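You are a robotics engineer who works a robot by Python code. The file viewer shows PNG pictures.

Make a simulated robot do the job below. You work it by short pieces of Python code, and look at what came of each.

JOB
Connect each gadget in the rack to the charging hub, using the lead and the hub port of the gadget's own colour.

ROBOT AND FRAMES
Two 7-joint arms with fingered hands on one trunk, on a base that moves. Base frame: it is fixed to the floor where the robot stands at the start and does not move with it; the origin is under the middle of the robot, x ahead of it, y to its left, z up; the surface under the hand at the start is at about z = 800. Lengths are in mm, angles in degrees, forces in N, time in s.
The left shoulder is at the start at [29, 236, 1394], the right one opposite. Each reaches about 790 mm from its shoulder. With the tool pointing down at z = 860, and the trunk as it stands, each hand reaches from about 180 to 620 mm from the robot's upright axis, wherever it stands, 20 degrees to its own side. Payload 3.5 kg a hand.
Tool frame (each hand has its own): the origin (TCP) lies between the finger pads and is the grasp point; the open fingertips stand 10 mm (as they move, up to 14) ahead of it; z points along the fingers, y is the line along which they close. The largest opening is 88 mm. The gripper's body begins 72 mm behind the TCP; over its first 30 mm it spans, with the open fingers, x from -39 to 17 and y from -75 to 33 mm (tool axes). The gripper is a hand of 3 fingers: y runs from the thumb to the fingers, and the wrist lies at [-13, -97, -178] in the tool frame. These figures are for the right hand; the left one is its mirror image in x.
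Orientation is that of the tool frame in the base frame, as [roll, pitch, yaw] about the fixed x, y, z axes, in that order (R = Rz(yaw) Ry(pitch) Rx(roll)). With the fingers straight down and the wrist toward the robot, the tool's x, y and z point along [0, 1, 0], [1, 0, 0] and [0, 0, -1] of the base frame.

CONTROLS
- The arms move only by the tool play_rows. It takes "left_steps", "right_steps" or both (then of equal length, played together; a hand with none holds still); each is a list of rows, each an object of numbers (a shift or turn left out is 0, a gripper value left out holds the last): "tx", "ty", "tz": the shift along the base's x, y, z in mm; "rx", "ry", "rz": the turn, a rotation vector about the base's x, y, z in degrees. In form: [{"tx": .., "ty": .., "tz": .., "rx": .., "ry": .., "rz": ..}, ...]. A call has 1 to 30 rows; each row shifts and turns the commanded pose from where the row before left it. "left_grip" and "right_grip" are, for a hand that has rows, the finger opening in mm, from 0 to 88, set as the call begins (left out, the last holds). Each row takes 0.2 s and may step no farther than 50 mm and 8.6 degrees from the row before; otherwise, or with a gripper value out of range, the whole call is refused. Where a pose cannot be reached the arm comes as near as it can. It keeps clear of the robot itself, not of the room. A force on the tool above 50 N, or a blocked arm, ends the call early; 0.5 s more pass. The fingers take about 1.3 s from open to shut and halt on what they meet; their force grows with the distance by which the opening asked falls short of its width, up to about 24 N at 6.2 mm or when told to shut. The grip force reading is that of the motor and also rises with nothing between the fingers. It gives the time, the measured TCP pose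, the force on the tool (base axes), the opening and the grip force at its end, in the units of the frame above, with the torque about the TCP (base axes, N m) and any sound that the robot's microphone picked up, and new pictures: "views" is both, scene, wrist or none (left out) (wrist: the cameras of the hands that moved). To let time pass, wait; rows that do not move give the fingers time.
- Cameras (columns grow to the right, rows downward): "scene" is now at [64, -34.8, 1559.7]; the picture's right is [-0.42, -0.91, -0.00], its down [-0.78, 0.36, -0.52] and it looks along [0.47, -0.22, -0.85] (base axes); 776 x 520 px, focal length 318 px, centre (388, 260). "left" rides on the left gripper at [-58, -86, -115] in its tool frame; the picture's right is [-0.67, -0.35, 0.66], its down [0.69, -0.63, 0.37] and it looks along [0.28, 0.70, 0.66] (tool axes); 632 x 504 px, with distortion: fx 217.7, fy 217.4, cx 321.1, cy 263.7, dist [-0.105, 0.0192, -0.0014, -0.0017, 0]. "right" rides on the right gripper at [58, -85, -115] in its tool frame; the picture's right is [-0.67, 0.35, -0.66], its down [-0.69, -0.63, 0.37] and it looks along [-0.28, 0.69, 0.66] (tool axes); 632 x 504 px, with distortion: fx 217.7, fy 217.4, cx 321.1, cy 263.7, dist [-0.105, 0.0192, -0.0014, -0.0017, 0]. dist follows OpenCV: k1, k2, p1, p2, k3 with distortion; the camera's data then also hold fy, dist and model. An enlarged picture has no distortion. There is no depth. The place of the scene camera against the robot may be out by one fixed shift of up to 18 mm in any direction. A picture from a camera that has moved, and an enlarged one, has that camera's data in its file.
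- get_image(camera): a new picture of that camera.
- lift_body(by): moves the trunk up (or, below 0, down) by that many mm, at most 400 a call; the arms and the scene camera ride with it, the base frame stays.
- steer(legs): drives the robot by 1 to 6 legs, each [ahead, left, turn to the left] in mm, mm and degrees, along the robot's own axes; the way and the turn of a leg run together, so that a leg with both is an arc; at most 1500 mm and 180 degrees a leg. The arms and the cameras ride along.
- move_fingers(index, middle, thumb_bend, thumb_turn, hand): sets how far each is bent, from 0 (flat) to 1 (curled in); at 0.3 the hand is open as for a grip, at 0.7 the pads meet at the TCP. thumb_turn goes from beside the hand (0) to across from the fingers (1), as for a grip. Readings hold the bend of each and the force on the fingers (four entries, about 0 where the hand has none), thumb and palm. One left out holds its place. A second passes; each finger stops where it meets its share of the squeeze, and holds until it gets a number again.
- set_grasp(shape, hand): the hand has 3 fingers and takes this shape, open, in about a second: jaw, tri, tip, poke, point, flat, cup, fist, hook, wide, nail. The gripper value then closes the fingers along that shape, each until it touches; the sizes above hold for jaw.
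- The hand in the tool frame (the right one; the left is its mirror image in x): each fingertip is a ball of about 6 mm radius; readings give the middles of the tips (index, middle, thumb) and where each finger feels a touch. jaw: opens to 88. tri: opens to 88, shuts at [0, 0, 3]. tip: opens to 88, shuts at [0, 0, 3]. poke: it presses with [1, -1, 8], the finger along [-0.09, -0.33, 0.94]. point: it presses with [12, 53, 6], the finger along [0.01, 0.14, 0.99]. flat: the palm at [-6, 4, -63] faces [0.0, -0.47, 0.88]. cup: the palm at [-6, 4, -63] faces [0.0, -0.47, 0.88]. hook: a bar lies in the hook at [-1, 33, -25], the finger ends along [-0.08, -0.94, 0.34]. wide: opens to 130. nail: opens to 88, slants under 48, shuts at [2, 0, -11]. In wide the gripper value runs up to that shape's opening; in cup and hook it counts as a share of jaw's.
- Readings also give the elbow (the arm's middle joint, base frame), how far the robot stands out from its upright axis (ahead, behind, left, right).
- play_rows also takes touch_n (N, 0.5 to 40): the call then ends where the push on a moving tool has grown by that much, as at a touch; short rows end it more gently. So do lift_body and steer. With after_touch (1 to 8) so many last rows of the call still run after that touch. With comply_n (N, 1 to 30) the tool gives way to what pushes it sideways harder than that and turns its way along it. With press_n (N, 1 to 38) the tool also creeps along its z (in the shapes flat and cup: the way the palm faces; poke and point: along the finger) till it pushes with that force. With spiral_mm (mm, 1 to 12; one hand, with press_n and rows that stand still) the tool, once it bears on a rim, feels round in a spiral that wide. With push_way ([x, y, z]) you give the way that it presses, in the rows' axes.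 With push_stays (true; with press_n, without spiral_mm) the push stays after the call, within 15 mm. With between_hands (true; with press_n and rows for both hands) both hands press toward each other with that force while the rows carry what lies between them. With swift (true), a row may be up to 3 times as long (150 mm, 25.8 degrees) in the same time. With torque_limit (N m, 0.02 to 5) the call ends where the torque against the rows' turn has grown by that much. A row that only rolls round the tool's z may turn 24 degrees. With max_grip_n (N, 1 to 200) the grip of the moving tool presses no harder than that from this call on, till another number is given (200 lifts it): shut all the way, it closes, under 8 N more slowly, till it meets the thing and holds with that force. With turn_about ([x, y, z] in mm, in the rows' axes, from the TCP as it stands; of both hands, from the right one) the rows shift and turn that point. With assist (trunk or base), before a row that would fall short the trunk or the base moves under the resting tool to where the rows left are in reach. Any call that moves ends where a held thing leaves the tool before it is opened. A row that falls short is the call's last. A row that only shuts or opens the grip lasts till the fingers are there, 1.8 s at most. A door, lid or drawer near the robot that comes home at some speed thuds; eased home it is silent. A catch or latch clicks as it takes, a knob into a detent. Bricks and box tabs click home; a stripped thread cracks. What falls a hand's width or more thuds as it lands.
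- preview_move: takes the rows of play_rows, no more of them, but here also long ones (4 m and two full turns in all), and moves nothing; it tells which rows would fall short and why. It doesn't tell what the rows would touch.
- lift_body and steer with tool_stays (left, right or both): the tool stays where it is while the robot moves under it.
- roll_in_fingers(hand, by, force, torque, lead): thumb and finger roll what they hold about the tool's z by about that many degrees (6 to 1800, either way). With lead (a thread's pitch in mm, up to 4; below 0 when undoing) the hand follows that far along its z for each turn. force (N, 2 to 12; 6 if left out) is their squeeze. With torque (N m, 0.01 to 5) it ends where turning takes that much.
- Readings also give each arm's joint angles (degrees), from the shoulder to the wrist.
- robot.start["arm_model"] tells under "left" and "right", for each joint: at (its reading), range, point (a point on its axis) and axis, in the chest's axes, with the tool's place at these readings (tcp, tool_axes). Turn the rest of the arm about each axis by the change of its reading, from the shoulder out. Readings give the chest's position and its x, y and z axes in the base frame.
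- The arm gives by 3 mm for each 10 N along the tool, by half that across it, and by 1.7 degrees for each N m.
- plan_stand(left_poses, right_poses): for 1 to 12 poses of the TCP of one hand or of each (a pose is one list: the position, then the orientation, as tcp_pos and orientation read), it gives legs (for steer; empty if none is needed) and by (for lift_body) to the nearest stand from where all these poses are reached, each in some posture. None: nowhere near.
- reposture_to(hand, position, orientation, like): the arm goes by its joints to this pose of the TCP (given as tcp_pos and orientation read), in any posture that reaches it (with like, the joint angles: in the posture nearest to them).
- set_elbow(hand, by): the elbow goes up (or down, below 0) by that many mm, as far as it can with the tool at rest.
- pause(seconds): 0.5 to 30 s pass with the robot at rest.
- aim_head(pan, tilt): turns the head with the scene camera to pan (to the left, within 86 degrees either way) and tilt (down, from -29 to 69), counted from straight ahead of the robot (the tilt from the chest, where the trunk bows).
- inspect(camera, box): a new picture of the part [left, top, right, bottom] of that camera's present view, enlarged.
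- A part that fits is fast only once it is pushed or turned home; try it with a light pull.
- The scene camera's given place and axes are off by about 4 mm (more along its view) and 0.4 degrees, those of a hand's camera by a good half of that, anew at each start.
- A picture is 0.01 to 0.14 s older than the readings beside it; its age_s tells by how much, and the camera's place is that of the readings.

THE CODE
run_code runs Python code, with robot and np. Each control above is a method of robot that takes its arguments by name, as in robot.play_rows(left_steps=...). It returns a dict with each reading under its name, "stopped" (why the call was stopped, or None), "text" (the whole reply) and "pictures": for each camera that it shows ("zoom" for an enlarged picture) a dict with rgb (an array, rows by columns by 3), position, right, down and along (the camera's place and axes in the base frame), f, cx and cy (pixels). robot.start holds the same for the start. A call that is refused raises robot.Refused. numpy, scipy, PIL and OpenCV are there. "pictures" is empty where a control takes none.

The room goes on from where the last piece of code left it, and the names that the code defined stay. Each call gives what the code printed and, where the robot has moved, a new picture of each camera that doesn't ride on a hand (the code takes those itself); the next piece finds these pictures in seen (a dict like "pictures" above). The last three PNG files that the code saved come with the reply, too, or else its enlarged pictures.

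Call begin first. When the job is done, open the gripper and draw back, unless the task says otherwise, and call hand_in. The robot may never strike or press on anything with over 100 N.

Request:
begin()

```text
The code runs in /workdir/runs/start0.
time_s: 0.0
left_tcp_pos: [559.0, -51.6, 1086.6]
left_orientation: [-179.9, -0.1, 90.0]
left_ft_force: [0.1, -0.1, -0.4]
left_wrist_torque: [0.01, -0.03, 0.03]
left_width: 87.5
left_grasp_force: 0.0
left_shape: jaw
left_bend: [0.3, 0.3, 0.3, 0.97]
left_finger forces: [0.1, 0.1, 0.0, 0.1, 0.0, 0.1]
left_fingertips: [[-4.9, 48.8, 2.2], [9.0, 49.7, 3.0], [0.3, -50.0, 1.0]]
left_joint angles: [70.7, 11.5, -67.8, 65.2, 59.5, -86.0, 96.1]
left_elbow: [313.8, 210.3, 1293.0]
right_tcp_pos: [387.8, -397.5, 1032.0]
right_orientation: [-179.8, 0.0, 90.0]
right_ft_force: [0.6, 0.3, 0.0]
right_wrist_torque: [0.02, 0.02, 0.02]
right_width: 87.5
right_grasp_force: 0.0
right_shape: jaw
right_bend: [0.3, 0.3, 0.3, 0.97]
right_finger forces: [0.0, 0.0, 0.0, 0.0, 0.0, 0.0]
right_fingertips: [[5.6, 49.3, 2.4], [-9.7, 49.1, 3.0], [-0.3, -50.1, 0.9]]
right_joint angles: [-3.6, 27.9, 14.0, 114.3, 59.2, -92.3, 26.4]
right_elbow: [18.5, -387.5, 1116.6]
trunk travel left (down, up): [-455.0, 0.0]
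robot x, y, heading: [-2.1, 1.3, -0.0]
stands out: [623.0, 230.0, 301.0, 467.0]
chest position: [-26.9, -1.8, 1379.9]
chest axes: [[1.0, 0.0, -0.0019], [0.0, 1.0, 0.0014], [0.0019, -0.0014, 1.0]]
head pan, tilt: [-24.7, 58.6]
at 0 s; pictures: scene
```

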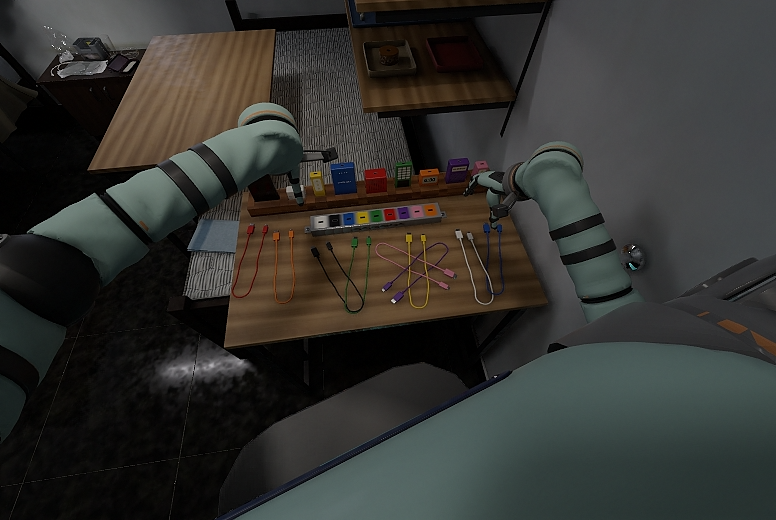

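```python
print(robot.start.keys())
print(robot.start['arm_model'])
from PIL import Image
def save(p,name):
    Image.fromarray(p['rgb']).save(name)
r=robot.inspect(camera='scene',box=[220,130,380,240]);save(r['pictures']['zoom'],'a.png')
r=robot.inspect(camera='scene',box=[360,130,520,240]);save(r['pictures']['zoom'],'b.png')
r=robot.inspect(camera='scene',box=[220,140,530,330]);save(r['pictures']['zoom'],'c.png')
print({k:v for k,v in r['pictures']['zoom'].items() if k!='rgb'}, r['pictures']['zoom']['rgb'].shape)
```

```text
dict_keys(['stopped', 'text', 'time_s', 'left_tcp_pos', 'left_orientation', 'left_ft_force', 'left_wrist_torque', 'left_width', 'left_grasp_force', 'left_shape', 'left_bend', 'left_finger forces', 'left_fingertips', 'left_joint angles', 'left_elbow', 'right_tcp_pos', 'right_orientation', 'right_ft_force', 'right_wrist_torque', 'right_width', 'right_grasp_force', 'right_shape', 'right_bend', 'right_finger forces', 'right_fingertips', 'right_joint angles', 'right_elbow', 'trunk travel left (down, up)', 'robot x, y, heading', 'stands out', 'chest position', 'chest axes', 'head pan, tilt', 'pictures', 'arm_model'])
{'left': {'at': [70.71, 11.54, -67.83, 65.18, 59.53, -85.96, 96.14], 'range': [[-66.0, 170.0], [-23.0, 147.0], [-147.0, 147.0], [2.0, 144.0], [-164.0, 164.0], [-164.0, 164.0], [-172.0, 172.0]], 'point': [[37.5, 174.9, 1.0], [56.3, 238.4, 13.6], [141.2, 238.6, -17.2], [340.4, 210.4, -86.4], [403.9, 140.1, -101.5], [487.4, -35.2, -112.0], [520.6, -35.2, -155.8]], 'axis': [[0.0005, -0.9557, -0.2942], [0.3287, -0.2777, 0.9027], [-0.9399, -0.0026, 0.3415], [-0.3393, -0.1053, -0.9348], [-0.4293, 0.9015, 0.0543], [-0.9884, 0.0914, -0.1213], [-0.6038, 0.0006, 0.7972]], 'slides': [False, False, False, False, False, False, False], 'tcp': [584.7, -48.0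, -289.6], 'tool_axes': [[-0.001, 1.0, -0.0016], [1.0, 0.001, 0.0025], [0.0025, -0.0016, -1.0]]}, 'right': {'at': [-3.58, 27.94, 13.98, 114.26, 59.19, -92.35, 26.42], 'range': [[-66.0, 170.0], [-23.0, 147.0], [-147.0, 147.0], [2.0, 144.0], [-164.0, 164.0], [-164.0, 164.0], [-172.0, 172.0]], 'point': [[37.5, -171.1, 1.4], [36.3, -238.5, 1.6], [30.9, -280.9, -78.0], [46.3, -386.4, -262.1], [139.5, -403.2, -246.7], [316.4, -406.7, -166.2], [349.6, -406.8, -210.0]], 'axis': [[-0.0005, -0.9549, 0.2968], [-0.9982, 0.0185, 0.0578], [-0.0598, -0.4691, -0.8811], [-0.2307, -0.8523, 0.4694], [0.91, -0.0181, 0.4143], [0.6091, -0.7759, -0.1645], [0.604, -0.0016, -0.797]], 'slides': [False, False, False, False, False, False, False], 'tcp': [413.8, -394.4, -343.8], 'tool_axes': [[0.0, 1.0, -0.0019], [1.0, 0.0, 0.0027], [0.0027, -0.0019, -1.0]]}}
{'position': array([  64. ,  -34.8, 1559.7]), 'right': array([-4.171e-01, -9.089e-01, -5.000e-04]), 'down': array([-0.7764,  0.3566, -0.5196]), 'along': array([ 0.4724, -0.2164, -0.8544]), 'f': 796.0, 'cx': 420.5, 'cy': 322.6, 'age_s': 0.023} (520, 776, 3)
at 0 s; pictures: a.png, b.png, c.png
```

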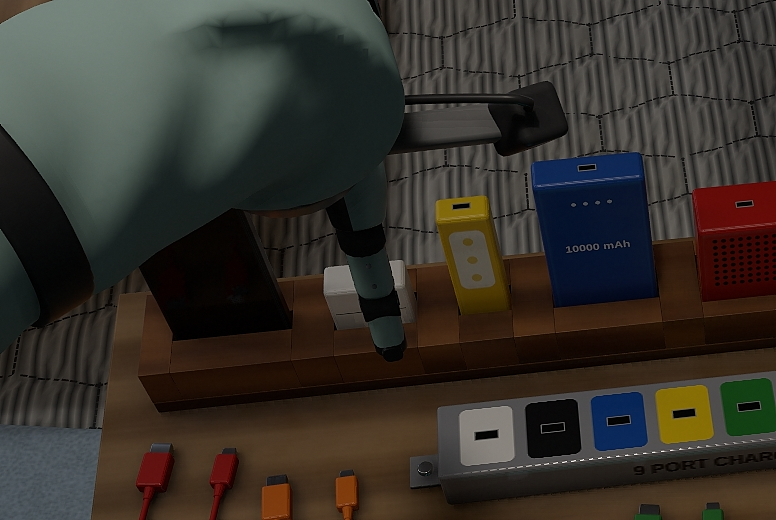

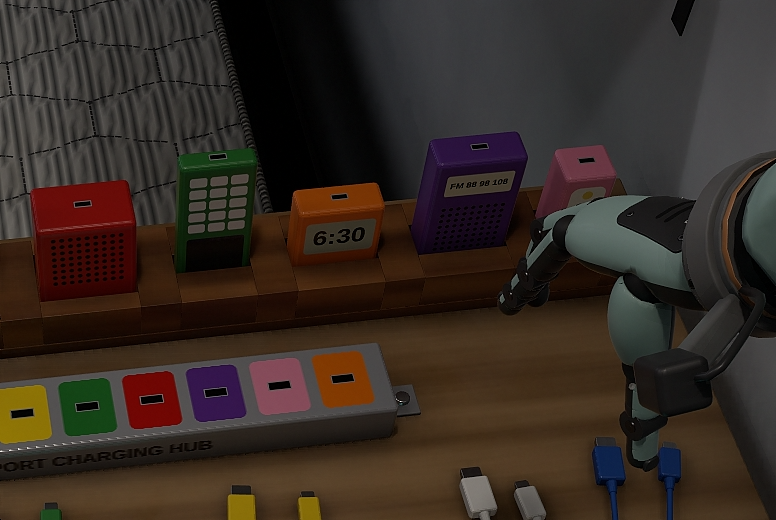

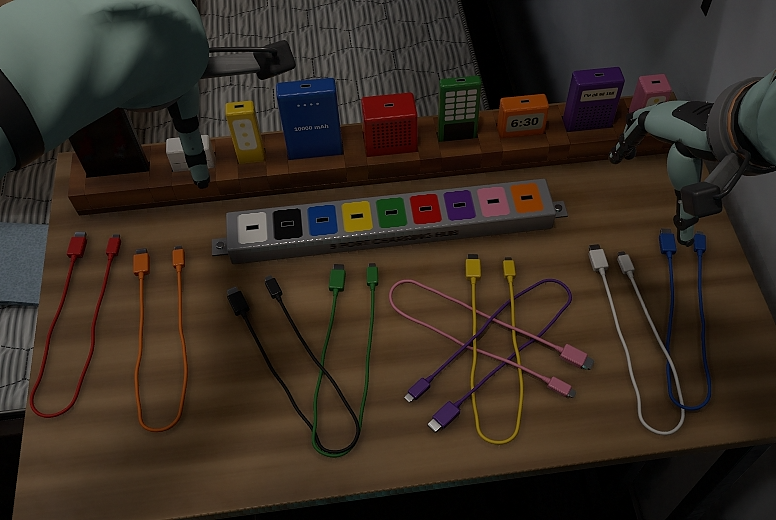

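```python
import time
for c in ['left','right']:
    r=robot.get_image(camera=c);p=r['pictures'][c];save(p,c+'.png')
    print({k:v for k,v in p.items() if k!='rgb'})
print(r['text'])
```

```text
{'position': array([ 470.7, -109.2, 1201.8]), 'right': array([-0.3478, -0.669 , -0.6568]), 'down': array([-0.6312,  0.6851, -0.3638]), 'along': array([ 0.6933,  0.288 , -0.6606]), 'f': 217.7, 'cx': 321.1, 'cy': 263.7, 'fy': 217.4, 'dist': array([-0.105 ,  0.0192, -0.0014, -0.0017,  0.    ]), 'model': 'radial', 'age_s': 0.04}
{'position': array([ 301.8, -338.9, 1147.1]), 'right': array([ 0.3496, -0.6697,  0.6552]), 'down': array([-0.6292, -0.686 , -0.3654]), 'along': array([ 0.6941, -0.2845, -0.6612]), 'f': 217.7, 'cx': 321.1, 'cy': 263.7, 'fy': 217.4, 'dist': array([-0.105 ,  0.0192, -0.0014, -0.0017,  0.    ]), 'model': 'radial', 'age_s': 0.046}
taken
at 0 s; pictures: left.png, right.png
```

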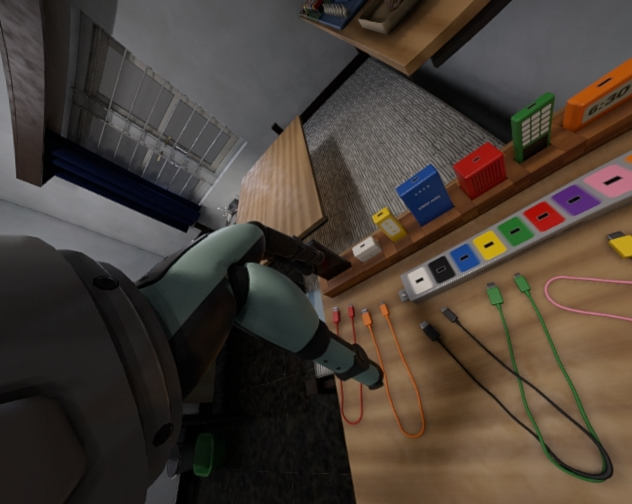

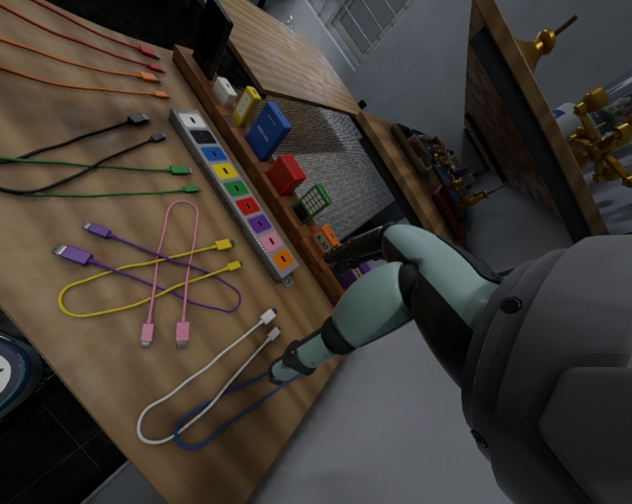

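```python
lib = r'''
import numpy as np, cv2, time
from PIL import Image, ImageDraw
from scipy.spatial.transform import Rotation as Rot
np.set_printoptions(precision=2,suppress=True,linewidth=150)
def save(p,name,gain=None):
    a=p['rgb'] if isinstance(p,dict) else p
    if gain: a=(255*(a/255.)**gain).astype(np.uint8)
    Image.fromarray(a).save(name)
def Kof(p):
    return np.array([[p['f'],0,p['cx']],[0,p.get('fy',p['f']),p['cy']],[0,0,1.]])
def Rc(p):
    R=np.array([p['right'],p['down'],p['along']]).T
    u,s,v=np.linalg.svd(R);return u@v
def ray(p,uv):
    uv=np.array(uv,float)
    if 'dist' in p and p['dist'] is not None:
        n=cv2.undistortPointsIter(uv.reshape(1,1,2),Kof(p),np.array(p['dist'],float),None,None,(3,100,1e-9)).ravel()
    else:
        n=np.array([(uv[0]-p['cx'])/p['f'],(uv[1]-p['cy'])/p.get('fy',p['f'])])
    d=Rc(p)@np.array([n[0],n[1],1.]);return np.array(p['position'],float),d/np.linalg.norm(d)
def onz(p,uv,z):
    o,d=ray(p,uv);return o+d*(z-o[2])/d[2]
def proj(p,X):
    X=np.array(X,float);sh=X.shape[:-1]
    c=(X.reshape(-1,3)-p['position'])@Rc(p)
    x=c[:,0]/c[:,2];y=c[:,1]/c[:,2]
    if 'dist' in p and p['dist'] is not None:
        k1,k2,p1,p2,k3=p['dist'];r2=x*x+y*y;g=1+k1*r2+k2*r2*r2+k3*r2**3
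        x,y=x*g+2*p1*x*y+p2*(r2+2*x*x),y*g+p1*(r2+2*y*y)+2*p2*x*y
    o=np.stack([x*p['f']+p['cx'],y*p.get('fy',p['f'])+p['cy']],-1)
    o[c[:,2]<=0]=-1e4
    return o.reshape(sh+(2,))
def tri(obs):
    A=np.zeros((3,3));b=np.zeros(3);rs=[]
    for p,uv in obs:
        o,d=ray(p,uv);M=np.eye(3)-np.outer(d,d);A+=M;b+=M@o;rs.append((o,M))
    X=np.linalg.solve(A,b)
    return X,[round(float(np.linalg.norm(M@(X-o))),2) for o,M in rs]
def ortho(p,xr,yr,z,s=1.0,grid=None,gain=None):
    # top view: picture up = +x, picture left = +y ; s px per mm
    xs=xr[1]-np.arange(int((xr[1]-xr[0])*s))/s; ys=yr[1]-np.arange(int((yr[1]-yr[0])*s))/s
    X,Y=np.meshgrid(xs,ys,indexing='ij')
    uv=proj(p,np.stack([X,Y,np.full_like(X,z)],-1)).astype(np.float32)
    im=cv2.remap(p['rgb'],uv[...,0],uv[...,1],cv2.INTER_CUBIC)
    if gain: im=(255*(im/255.)**gain).astype(np.uint8)
    im=np.ascontiguousarray(im)
    if grid:
        ov=im.copy()
        for x in np.arange(np.ceil(xr[0]/grid)*grid,xr[1],grid):
            r=int(round((xr[1]-x)*s));cv2.line(ov,(0,r),(im.shape[1],r),(0,255,255),1)
        for y in np.arange(np.ceil(yr[0]/grid)*grid,yr[1],grid):
            c=int(round((yr[1]-y)*s));cv2.line(ov,(c,0),(c,im.shape[0]),(0,255,255),1)
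        im=cv2.addWeighted(im,0.75,ov,0.25,0)
        for x in np.arange(np.ceil(xr[0]/grid)*grid,xr[1],grid):
            r=int(round((xr[1]-x)*s));cv2.putText(im,'%g'%x,(2,r-2),0,0.38,(255,255,0),1,cv2.LINE_AA)
        for y in np.arange(np.ceil(yr[0]/grid)*grid,yr[1],grid):
            c=int(round((yr[1]-y)*s));cv2.putText(im,'%g'%y,(c+2,11),0,0.38,(255,255,0),1,cv2.LINE_AA)
    return im
def pic(c): return robot.get_image(camera=c)['pictures'][c]
def zoom(c,box): return robot.inspect(camera=c,box=[int(round(b)) for b in box])['pictures']['zoom']
def Rm(o): return Rot.from_euler('xyz',o,degrees=True).as_matrix()
def eul(R): return Rot.from_matrix(R).as_euler('xyz',degrees=True)
def rv(v): return Rot.from_rotvec(np.array(v,float),degrees=True).as_matrix()
'''
open('lib.py','w').write(lib);exec(lib)
S0=pic('scene');L0=pic('left');R0=pic('right')
for n,o in [('hub white',[(S0,(321,221)),(L0,(419,280)),(R0,(193,120))]),('hub red',[(S0,(390,213.5)),(L0,(543,216)),(R0,(248,206))]),('green A',[(S0,(354.6,241)),(L0,(494,295)),(R0,(178,169.5))])]:
    print(n,tri(o),tri(o[1:]))
Z=zoom('scene',[220,140,530,330])
save(ortho(Z,(250,720),(-560,300),800,1.5,50,0.7),'a.png')
```

```text
hub white (array([653.14, -97.83, 838.8 ]), [6.68, 4.64, 2.76]) (array([650.75, -98.29, 836.24]), [1.69, 1.69])
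hub red (array([ 595.52, -287.15,  841.02]), [5.65, 3.02, 3.03]) (array([ 594.02, -287.79,  837.82]), [0.59, 0.59])
green A (array([ 562.61, -163.28,  818.21]), [6.76, 3.04, 4.25]) (array([ 560.99, -163.61,  813.4 ]), [0.43, 0.43])
at 0 s; pictures: a.png
```

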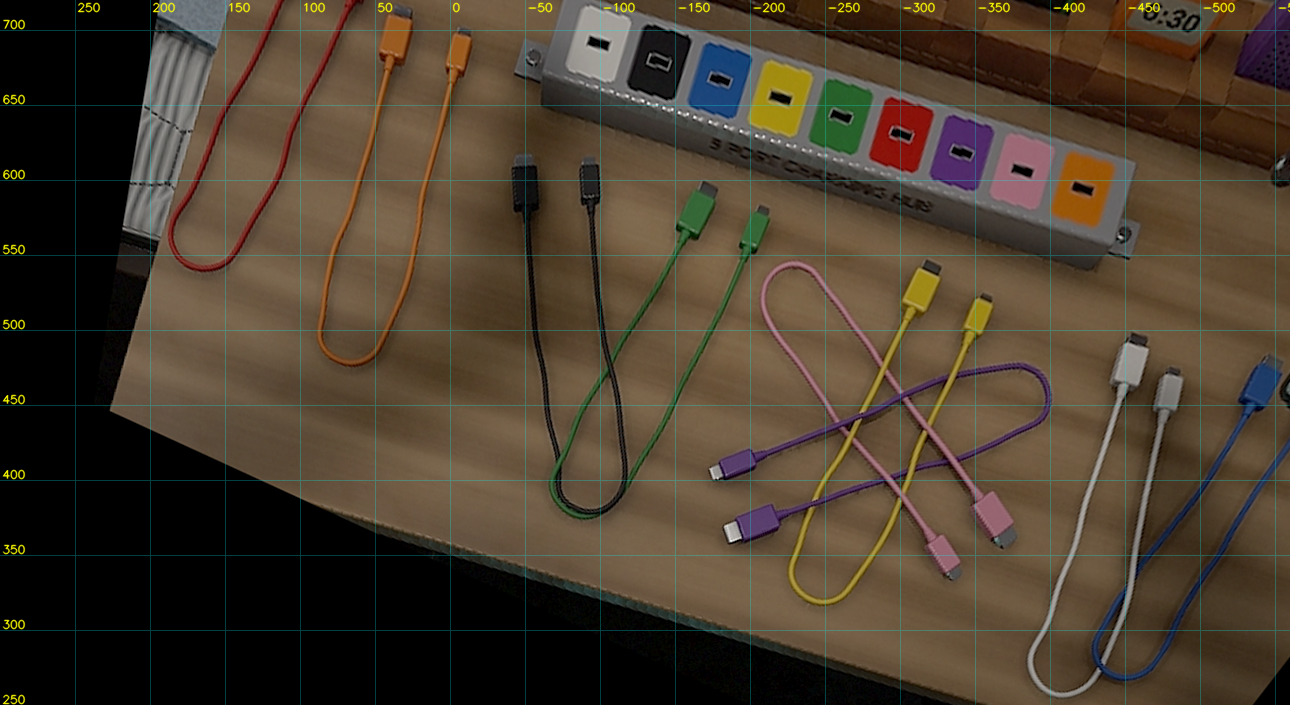

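```python
r=robot.aim_head(pan=-70,tilt=50);Sa=r['pictures']['scene'];save(Sa,'a.png',0.7)
r=robot.aim_head(pan=20,tilt=50);Sb=r['pictures']['scene'];save(Sb,'b.png',0.7)
r=robot.aim_head(pan=-17,tilt=35);Sc=r['pictures']['scene'];save(Sc,'c.png',0.7)
print(r['text'])
```

```text
time_s: 5.0
left_tcp_pos: [559.1, -51.5, 1086.6]
left_orientation: [-179.9, -0.1, 90.0]
left_ft_force: [0.4, 0.2, 0.4]
left_wrist_torque: [0.0, -0.04, 0.03]
left_width: 87.6
left_grasp_force: 0.2
left_shape: jaw
left_bend: [0.3, 0.3, 0.3, 0.97]
left_finger forces: [0.1, 0.1, 0.0, 0.0, 0.0, 0.0]
left_fingertips: [[-4.9, 48.8, 2.2], [9.0, 49.7, 3.0], [0.3, -50.0, 1.0]]
left_joint angles: [70.7, 11.5, -67.8, 65.1, 59.6, -86.0, 96.1]
left_elbow: [311.8, 206.2, 1292.5]
right_tcp_pos: [387.7, -397.4, 1032.5]
right_orientation: [-179.8, -0.1, 90.0]
right_ft_force: [0.0, -0.6, -0.1]
right_wrist_torque: [-0.01, -0.02, 0.02]
right_width: 87.5
right_grasp_force: 0.1
right_shape: jaw
right_bend: [0.3, 0.3, 0.3, 0.97]
right_finger forces: [0.1, 0.1, 0.0, 0.1, 0.0, 0.1]
right_fingertips: [[5.6, 49.3, 2.4], [-9.7, 49.1, 3.0], [-0.3, -50.1, 0.9]]
right_joint angles: [-3.5, 28.0, 14.0, 114.3, 59.3, -92.5, 26.5]
right_elbow: [17.2, -386.6, 1117.2]
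trunk travel left (down, up): [-455.0, 0.0]
robot x, y, heading: [-2.1, 1.3, -0.0]
stands out: [623.0, 230.0, 301.0, 467.0]
chest position: [-26.9, -1.7, 1379.9]
chest axes: [[1.0, 0.0, -0.0019], [0.0, 1.0, 0.0013], [0.0019, -0.0013, 1.0]]
head pan, tilt: [-16.9, 35.0]
at 5 s; pictures: scene, a.png, b.png, c.png
```

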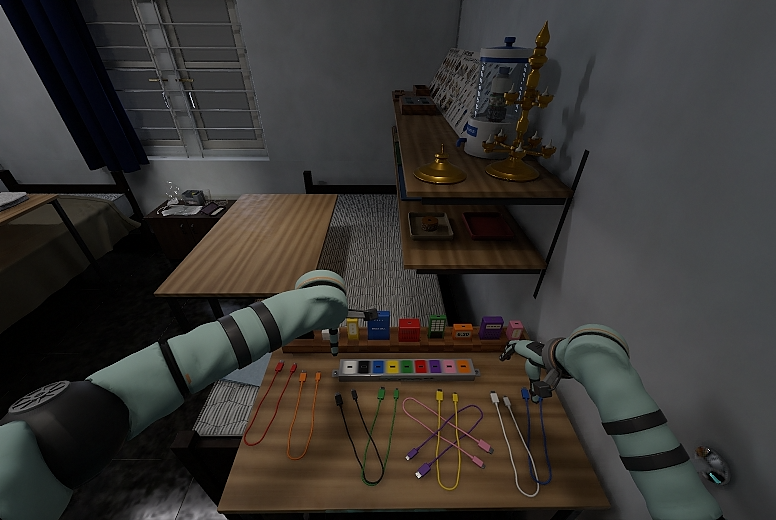

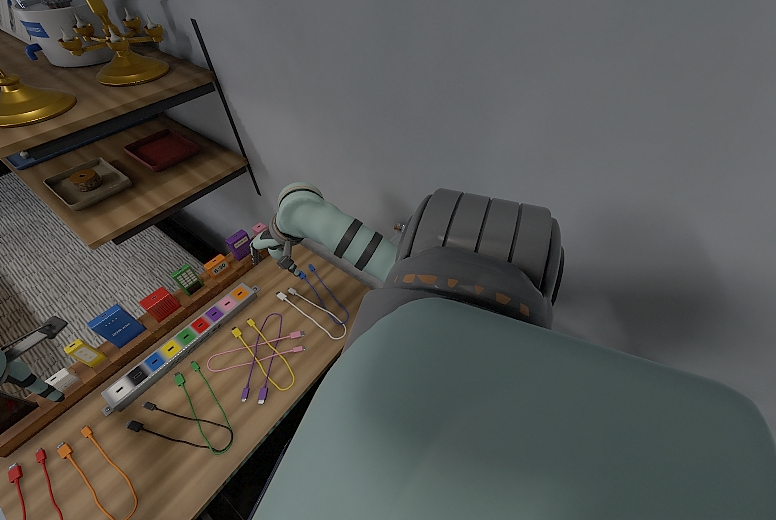

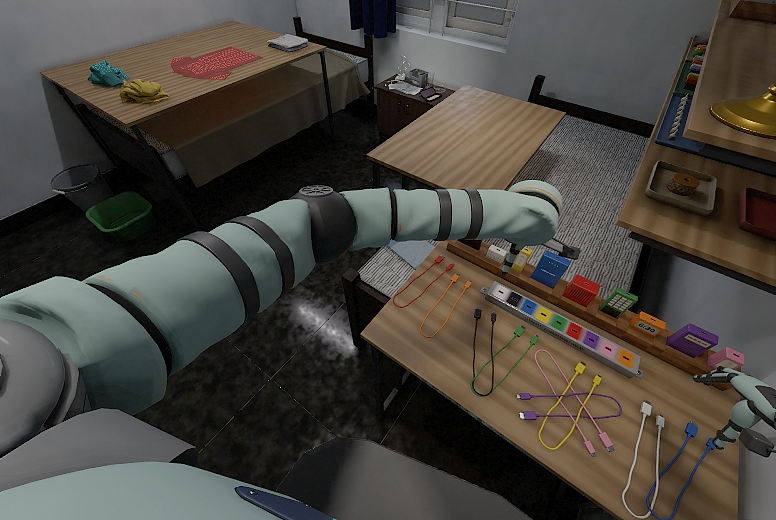

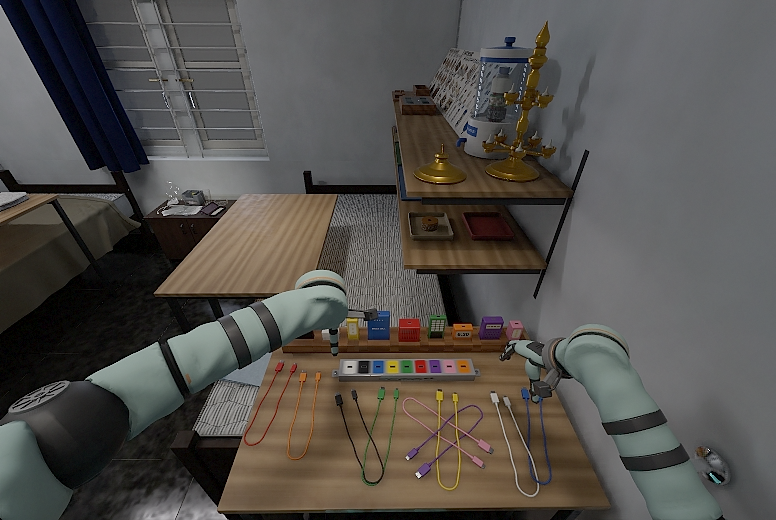

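```python
TH=-17.0
T=rv([0,0,TH])   # table axes (u,v,z) in base
def tb(X): return np.array(X)@T
def bs(U): return np.array(U)@T.T
for n,o in [('shelf low corner',[(Sc,(404,265)),(Sa,(93,247)),(Sb,(617,219)),(L0,(411,71))]),
            ('table near right',[(Sc,(611,507)),(R0,(232,504))]),
            ('table far left',[(Sc,(279,343)),(R0,(174,45))]),
           ]:
    X,e=tri(o);print(n,X,tb(X),e)
for n,uv in [('nl',(219,510)),('nr',(611,507)),('fr',(529,334)),('fl',(280,340))]:
    print(n,tb(onz(Sc,uv,808)))
print('robot',tb([0,0,0]))
z=zoom('right',[150,90,310,290]);save(z,'a.png',0.8)
z=zoom('left',[400,190,560,330]);save(z,'b.png',0.8)
z=zoom('right',[40,200,200,360]);save(z,'c.png',0.8)
```

```text
shelf low corner [ 832.04 -314.79 1020.78] [ 887.72  -57.77 1020.78] [6.3, 5.02, 3.89, 11.03]
table near right [ 209.54 -628.7   663.29] [ 384.2  -539.97  663.29] [3.69, 3.69]
table far left [805.49 100.09 827.42] [741.03 331.22 827.42] [7.38, 7.38]
nl [335.06 341.44 808.  ]
nr [ 340.69 -460.54  808.  ]
fr [ 804.35 -460.17  808.  ]
fl [779.17 340.88 808.  ]
robot [0. 0. 0.]
at 5 s; pictures: a.png, b.png, c.png
```

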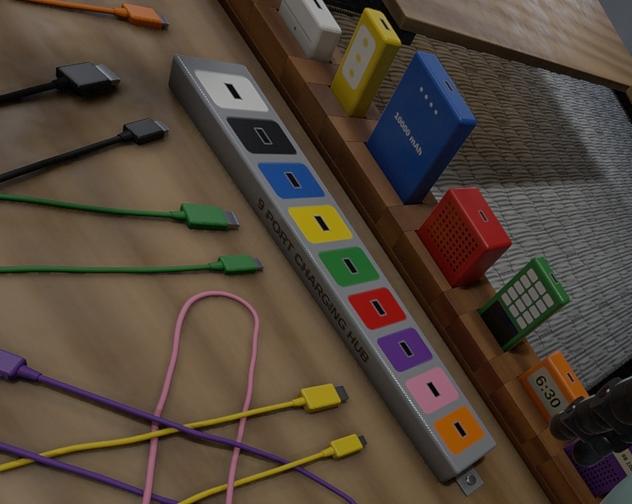

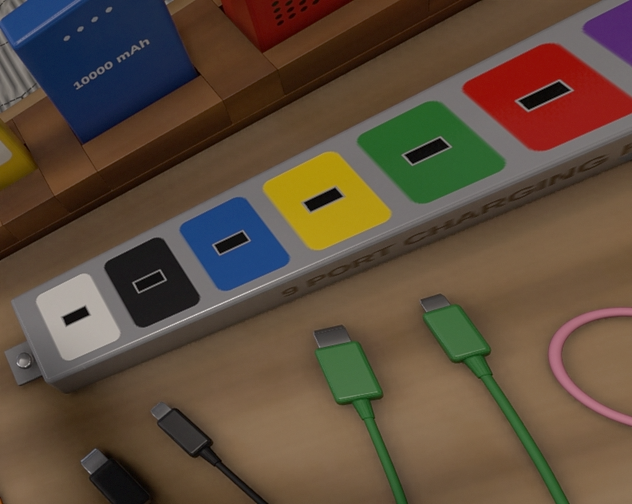

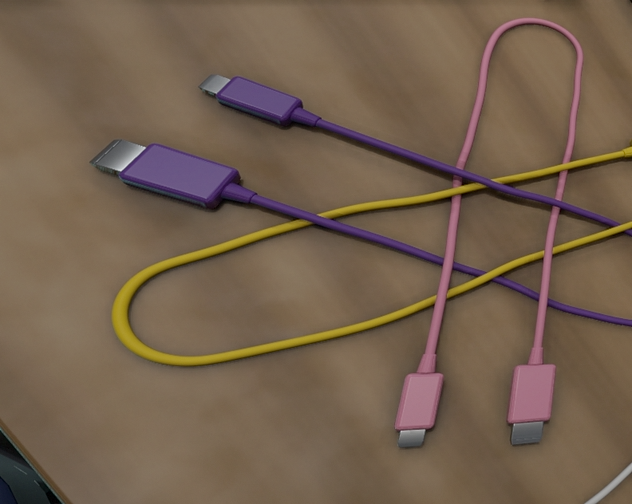

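```python
lib2=r'''
AM=robot.start['arm_model']
ST={}
def upd(r):
    for k,v in r.items():
        if k not in('pictures',): ST[k]=v
    return r
def chest():
    return np.array(ST['chest position'],float),np.array(ST['chest axes'],float).T
def fk(h,q,ch=None,full=False):
    m=AM[h];R=np.eye(3);t=np.zeros(3);pts=[];axs=[]
    for i in range(7):
        p=np.array(m['point'][i]);a=np.array(m['axis'][i]);a=a/np.linalg.norm(a)
        pts.append(R@p+t);axs.append(R@a)
        Ri=rv(a*(q[i]-m['at'][i]));ti=p-Ri@p
        t=R@ti+t;R=R@Ri
    P=R@np.array(m['tcp'])+t;Rt=R@np.array(m['tool_axes']).T
    c,C=ch if ch is not None else chest()
    P=C@P+c;Rt=C@Rt
    if full: return P,Rt,np.array(pts)@C.T+c,np.array(axs)@C.T
    return P,Rt
def pose(h): return np.array(ST[h+'_tcp_pos'],float),Rm(ST[h+'_orientation'])
def ik(h,P,R,q0,ch=None,it=60,marg=3):
    q=np.array(q0,float);rg=np.array(AM[h]['range'])
    for k in range(it):
        p,Rt,pts,axs=fk(h,q,ch,True)
        e=np.r_[(P-p)/200,Rot.from_matrix(R@Rt.T).as_rotvec()]
        if np.linalg.norm(e)<2e-3: return q,True
        J=np.vstack([np.cross(axs,p-pts).T/200,axs.T])
        free=np.ones(7,bool)
        for _ in range(3):
            Jf=J*free
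            dq=np.degrees(Jf.T@np.linalg.solve(Jf@Jf.T+0.003*np.eye(6),e))
            bad=((q<=rg[:,0]+marg+1e-6)&(dq<0))|((q>=rg[:,1]-marg-1e-6)&(dq>0))
            if not bad.any(): break
            free&=~bad
        mx=np.abs(dq).max()
        if mx>25: dq*=25/mx
        q=np.clip(q+dq,rg[:,0]+marg,rg[:,1]-marg)
    return q,False
'''
open('lib2.py','w').write(lib2);exec(lib2)
upd(r)
for h in['left','right']:
    P,R,pts,axs=fk(h,ST[h+'_joint angles'],full=True);print(P,ST[h+'_tcp_pos'],eul(R));print((pts-P)@R);print(axs@R)
r=robot.aim_head(pan=-35,tilt=55)
for s in ['tri','tip','nail','jaw']:
    r=upd(robot.set_grasp(shape=s,hand='right'));print(s,r['right_fingertips'],r['right_bend'],r['right_width'])
    r=upd(robot.play_rows(right_steps=[{}]*3,right_grip=16));print(s,r['right_fingertips'],r['right_bend'],r['right_width'])
    if s!='tri':
        p=pic('right');uv=proj(p,pose('right')[0]);z=zoom('right',[uv[0]-110,uv[1]-100,uv[0]+110,uv[1]+80]);save(z,s+'.png',0.7)
```

```text
[ 557.14  -49.27 1088.87] [559.1, -51.5, 1086.6] [-179.95   -0.     90.09]
[[ 223.31 -546.48 -291.66]
 [ 286.76 -527.58 -304.32]
 [ 286.82 -442.72 -273.41]
 [ 258.28 -243.66 -203.93]
 [ 187.95 -180.23 -188.66]
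 [  12.61  -96.84 -177.86]
 [  12.65  -63.75 -133.98]]
[[-0.96 -0.    0.3 ]
 [-0.28  0.33 -0.9 ]
 [-0.   -0.94 -0.34]
 [-0.1  -0.34  0.93]
 [ 0.9  -0.43 -0.06]
 [ 0.09 -0.99  0.12]
 [-0.   -0.6  -0.8 ]]
[ 386.51 -395.66 1035.56] [387.7, -397.4, 1032.5] [179.95   0.05  90.03]
[[ 222.81 -375.47 -345.96]
 [ 155.41 -376.68 -346.02]
 [ 113.09 -382.2  -266.38]
 [   7.78 -367.09  -82.15]
 [  -9.04 -273.88  -97.47]
 [ -12.64  -96.92 -177.84]
 [ -12.65  -63.84 -133.95]]
[[-0.96 -0.   -0.29]
 [ 0.02 -1.   -0.06]
 [-0.47 -0.06  0.88]
 [-0.85 -0.23 -0.47]
 [-0.02  0.91 -0.41]
 [-0.78  0.61  0.17]
 [-0.    0.6   0.8 ]]
tri [[6.5, 49.2, 1.5], [-7.4, 49.7, 3.3], [-0.3, -50.1, 0.9]] [0.31, 0.3, 0.3, 0.97] 86.2
tri [[6.9, 13.8, 3.4], [-6.9, 14.2, 2.6], [-0.1, -14.8, 3.6]] [0.63, 0.63, 0.63, 1.0] 16.2
tip [[0.9, 48.7, 2.7], [-7.7, -2.8, -38.0], [0.1, -48.3, 1.7]] [0.31, 0.92, 0.31, 0.97] 81.9
tip [[0.6, 13.3, 3.0], [-6.8, -3.3, -40.3], [0.6, -13.5, 2.4]] [0.63, 0.93, 0.63, 1.0] 15.4
nail [[-0.6, 48.6, 1.7], [-6.8, -3.3, -40.3], [0.3, -50.0, 1.4]] [0.3, 0.93, 0.34, 0.97] 83.3
nail [[2.2, 14.2, -11.1], [-6.8, -3.3, -40.3], [1.4, -14.8, -12.2]] [0.72, 0.93, 0.5, 1.0] 16.8
jaw [[3.8, 49.2, 2.0], [-8.9, 46.6, 3.2], [1.3, -48.1, 2.4]] [0.31, 0.33, 0.35, 0.98] 79.6
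jaw [[4.9, 11.9, 3.4], [-8.7, 13.7, 3.5], [-0.2, -12.7, 2.2]] [0.65, 0.63, 0.63, 1.0] 16.3
at 19 s; pictures: scene, tip.png, nail.png, jaw.png
```

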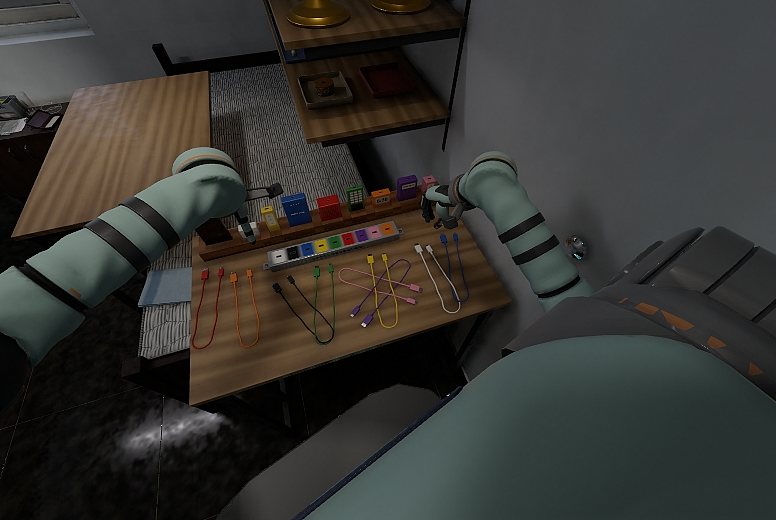

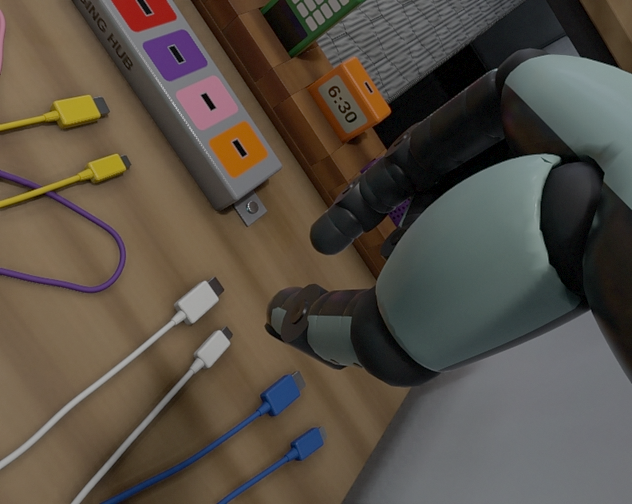

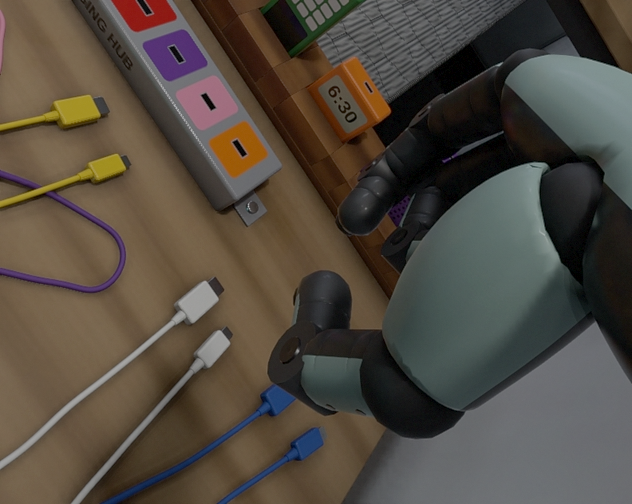

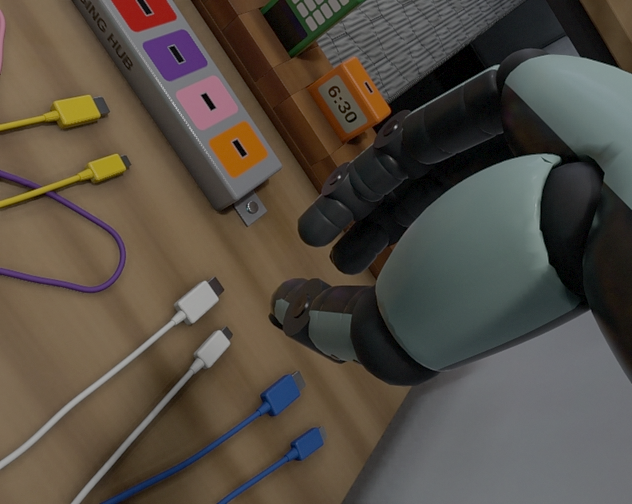

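```python
lib3=r'''
def rows_to(P0,R0,P,R,step=40,astep=8,n=None):
    d=np.array(P,float)-P0;w=Rot.from_matrix(R@R0.T).as_rotvec(degrees=True)
    if n is None: n=max(1,int(np.ceil(max(np.linalg.norm(d)/step,np.linalg.norm(w)/astep))))
    return [dict(tx=d[0]/n,ty=d[1]/n,tz=d[2]/n,rx=w[0]/n,ry=w[1]/n,rz=w[2]/n) for i in range(n)]
def fl(rows): return [{k:float(v) for k,v in r.items()} for r in rows]
def play(h,rows,grip=None,**kw):
    r=None
    for i in range(0,len(rows),30):
        a={h+'_steps':fl(rows[i:i+30])}
        if grip is not None and i==0: a[h+'_grip']=float(grip)
        r=upd(robot.play_rows(**a,**kw))
        if r['stopped']: print('STOP',r['stopped']);break
    return r
def move(h,P=None,R=None,step=40,astep=8,grip=None,**kw):
    P0,R0=pose(h)
    if P is None:P=P0
    if R is None:R=R0
    r=play(h,rows_to(P0,R0,P,R,step,astep),grip,**kw)
    P1,R1=pose(h);e=np.linalg.norm(P1-P);a=np.degrees(Rot.from_matrix(R1@R.T).magnitude())
    if (e>3 or a>2) and not r['stopped']: print('move off by %.1f mm %.1f deg'%(e,a))
    return r
def shift(h,d,step=40,grip=None,**kw):
    d=np.array(d,float);n=max(1,int(np.ceil(np.linalg.norm(d)/step)))
    return play(h,[dict(tx=d[0]/n,ty=d[1]/n,tz=d[2]/n)]*n,grip,**kw)
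def show(h):
    P,R=pose(h)
    print(h,'tb',tb(P),'z',tb(R[:,2]),'y',tb(R[:,1]),'F',ST[h+'_ft_force'],'w',ST[h+'_width'],'ff',ST[h+'_finger forces'],'q',np.round(ST[h+'_joint angles']),'elb',tb(ST[h+'_elbow']).round())
def zat(c,X,half,p=None):
    # zoom of camera c about world point X, half = half width in px
    p=p or pic(c);uv=proj(p,X);H,W=p['rgb'].shape[:2];hh=half*H/W
    x0=np.clip(uv[0]-half,0,W-2*half);y0=np.clip(uv[1]-hh,0,H-2*hh)
    return zoom(c,[x0,y0,x0+2*half,y0+2*hh])
def Rtool(z,y):
    z=np.array(z,float);z/=np.linalg.norm(z);y=np.array(y,float);y=y-z*(y@z);y/=np.linalg.norm(y)
    return np.array([np.cross(y,z),y,z]).T
'''
open('lib3.py','w').write(lib3);exec(lib3)
r=move('right',[400,-390,880],Rm([180,0,90]));show('right')
Ra=pic('right');save(Ra,'a.png',0.7)
Za=zat('right',[350,-345,810],60,Ra);save(Za,'b.png',0.7)
Zb=zat('right',[490,-325,810],60,Ra);save(Zb,'c.png',0.7)
```

```text
right tb [ 497.52 -257.49  878.  ] z [-0.  0. -1.] y [ 0.96  0.29 -0.  ] F [0.2, -0.1, -0.2] w 15.7 ff [0.0, 0.0, 0.1, 0.1, 0.0, 0.1] q [ -3.  22.   6.  87.  44. -59.   6.] elb [ 126. -332. 1101.]
at 20 s; pictures: scene, a.png, b.png, c.png
```

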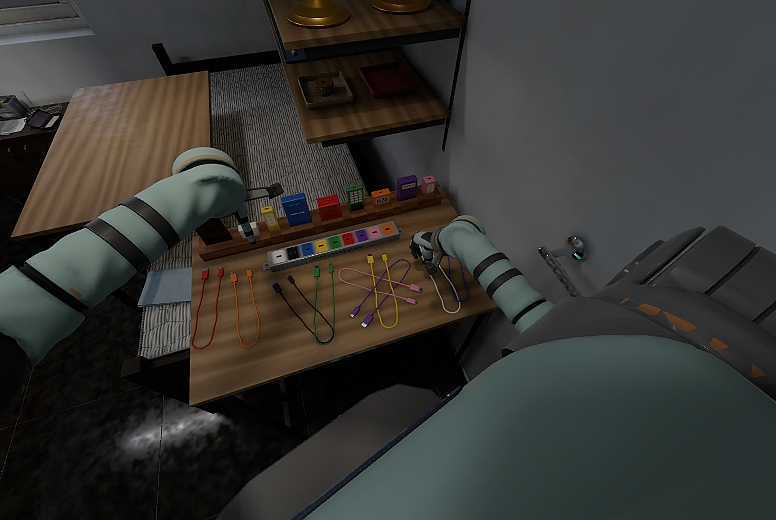

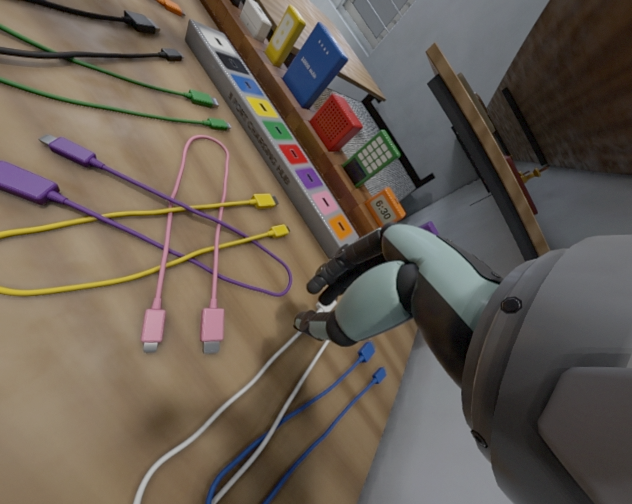

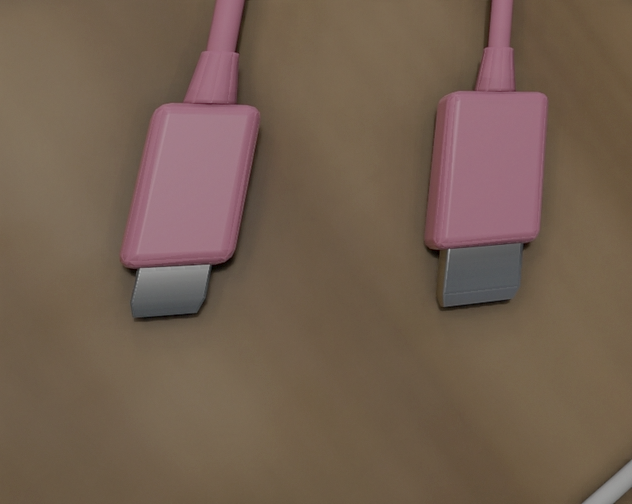

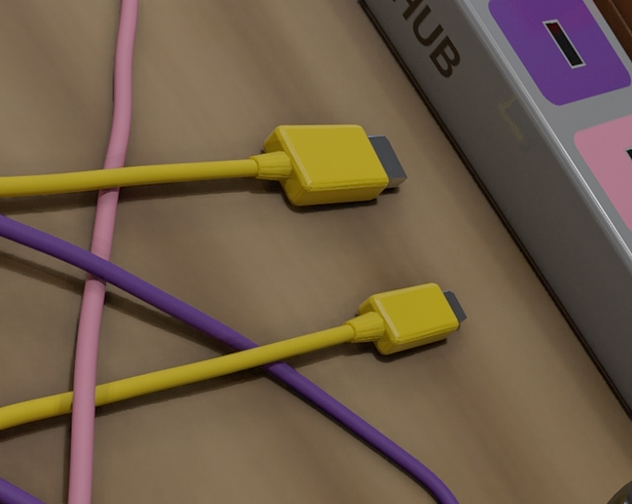

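```python
r=move('right',[430,-350,850]);
Rb=pic('right')
Zc=zat('right',[480,-325,810],60,Rb);save(Zc,'b.png',0.7)
Zd=zat('right',[580,-330,837],60,Rb);save(Zd,'c.png',0.7)
r=move('right',[440,-400,850]);r=move('right',[490,-385,830]);
save(pic('right'),'a.png',0.7)
show('right')
```

```text
right tb [ 580.02 -225.99  832.1 ] z [ 0. -0. -1.] y [0.96 0.29 0.  ] F [0.3, -0.8, 0.3] w 15.7 ff [0.0, 0.0, 0.0, 0.0, 0.0, 0.0] q [ 17.  20.   3.  54.  42. -43.  -5.] elb [ 225. -288. 1120.]
at 24 s; pictures: scene, b.png, c.png, a.png
```

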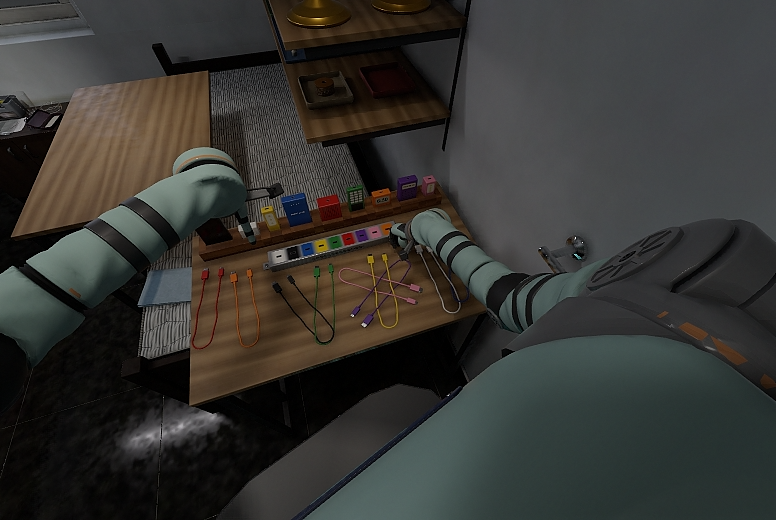

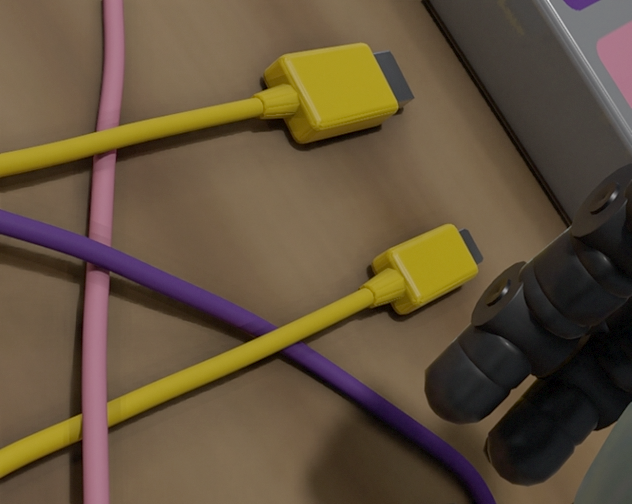

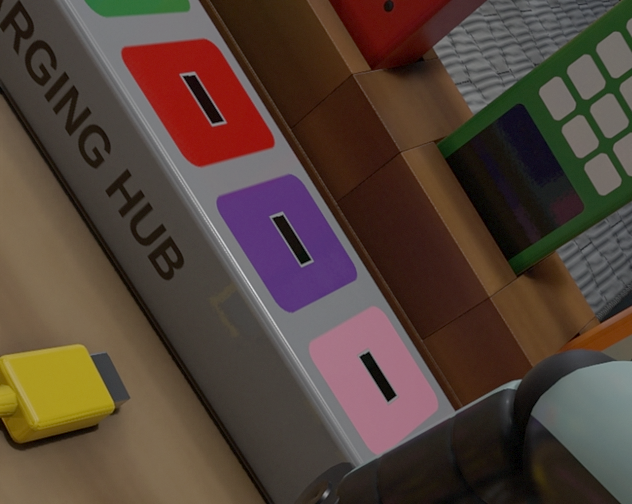

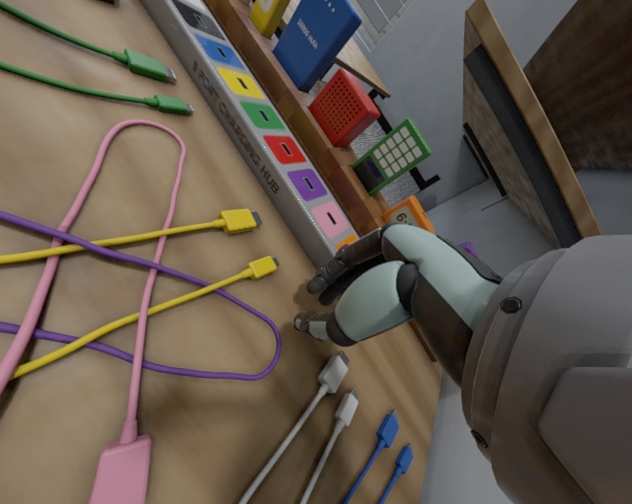

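```python
Rc_=pic('right');Ze=zat('right',[490,-318,810],40,Rc_);save(Ze,'b.png',0.7)
r=play('right',[dict(tz=-2.0)]*15,touch_n=2);print(r['text'])
r=upd(robot.pause(seconds=0.5));show('right');print(r['right_fingertips'])
r=shift('right',[0,0,25]);show('right')
for n,a,b in [('A top rear L',(276,127),(280,57)),('A top front L',(362,126),(367,45)),('A top front R',(388,180),(398,104)),('A top rear R',(307,191),(317,127)),('A tip L',(387,137),(391,53)),('A tip R',(406,177),(413,96))]:
    X,e=tri([(Zb,a),(Zc,b)]);print(n,X,e)
```

```text
STOP stopped in row 11 (right hand): the force on the tool changed by as much as was asked; the commanded pose now lies on the row's line, as far along as the tool got
time_s: 26.4
left_tcp_pos: [558.4, -52.0, 1086.9]
left_orientation: [-179.9, -0.1, 90.0]
left_ft_force: [0.4, -0.5, -0.1]
left_wrist_torque: [-0.02, 0.03, 0.01]
left_width: 87.6
left_grasp_force: 0.1
left_shape: jaw
left_bend: [0.3, 0.3, 0.3, 0.97]
left_finger forces: [0.0, 0.1, 0.0, 0.1, 0.0, 0.1]
left_fingertips: [[-4.9, 48.8, 2.2], [9.0, 49.7, 3.0], [0.3, -50.0, 1.0]]
left_joint angles: [70.8, 11.5, -67.8, 65.2, 59.6, -86.2, 96.2]
left_elbow: [314.3, 210.3, 1288.2]
right_tcp_pos: [488.7, -384.8, 809.4]
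right_orientation: [-180.0, 0.1, 90.0]
right_ft_force: [0.9, 0.3, -0.4]
right_wrist_torque: [0.0, -0.01, 0.0]
right_width: 16.0
right_grasp_force: 0.1
right_shape: jaw
right_bend: [0.63, 0.63, 0.63, 1.0]
right_finger forces: [0.0, 0.0, 0.0, 0.1, 0.0, 0.1]
right_fingertips: [[4.8, 14.3, 3.6], [-8.7, 13.7, 3.5], [-0.4, -15.2, 2.8]]
right_joint angles: [19.1, 20.3, 1.7, 46.2, 43.4, -36.8, -10.5]
right_elbow: [140.3, -341.7, 1124.7]
right joints allow a turn about the tool's z of: [80.0, -30.0]
trunk travel left (down, up): [-455.0, 0.0]
robot x, y, heading: [-2.1, 1.3, -0.0]
stands out: [623.0, 230.0, 300.0, 449.0]
chest position: [-26.4, -1.5, 1380.1]
chest axes: [[1.0, 0.0, -0.0028], [0.0, 1.0, 0.0015], [0.0028, -0.0015, 1.0]]
head pan, tilt: [-35.0, 55.0]
stopped in row 11 (right hand): the force on the tool changed by as much as was asked; the commanded pose now lies on the row's line, as far along as the tool got
right tb [ 579.93 -224.35  811.5 ] z [ 0. -0. -1.] y [ 0.96  0.29 -0.  ] F [-0.1, 0.4, -0.3] w 16.0 ff [0.0, 0.1, 0.0, 0.1, 0.0, 0.1] q [ 19.  20.   2.  46.  43. -37. -10.] elb [ 234. -286. 1125.]
[[4.8, 14.3, 3.6], [-8.7, 13.7, 3.5], [-0.4, -15.2, 2.8]]
right tb [ 579.34 -225.15  836.7 ] z [ 0. -0. -1.] y [0.96 0.29 0.  ] F [0.2, -0.7, -0.4] w 16.0 ff [0.0, 0.1, 0.0, 0.1, 0.0, 0.0] q [ 16.  20.   3.  56.  41. -44.  -4.] elb [ 220. -290. 1116.]
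A top rear L [ 513.14 -295.73  805.75] [0.25, 0.25]
A top front L [ 534.87 -307.01  806.05] [0.19, 0.19]
A top front R [ 529.43 -320.36  805.15] [0.48, 0.48]
A top rear R [ 507.67 -310.44  804.22] [0.59, 0.59]
A tip L [ 541.79 -312.38  803.62] [0.19, 0.19]
A tip R [ 538.46 -322.48  802.17] [0.41, 0.41]
at 28 s; pictures: scene, b.png
```

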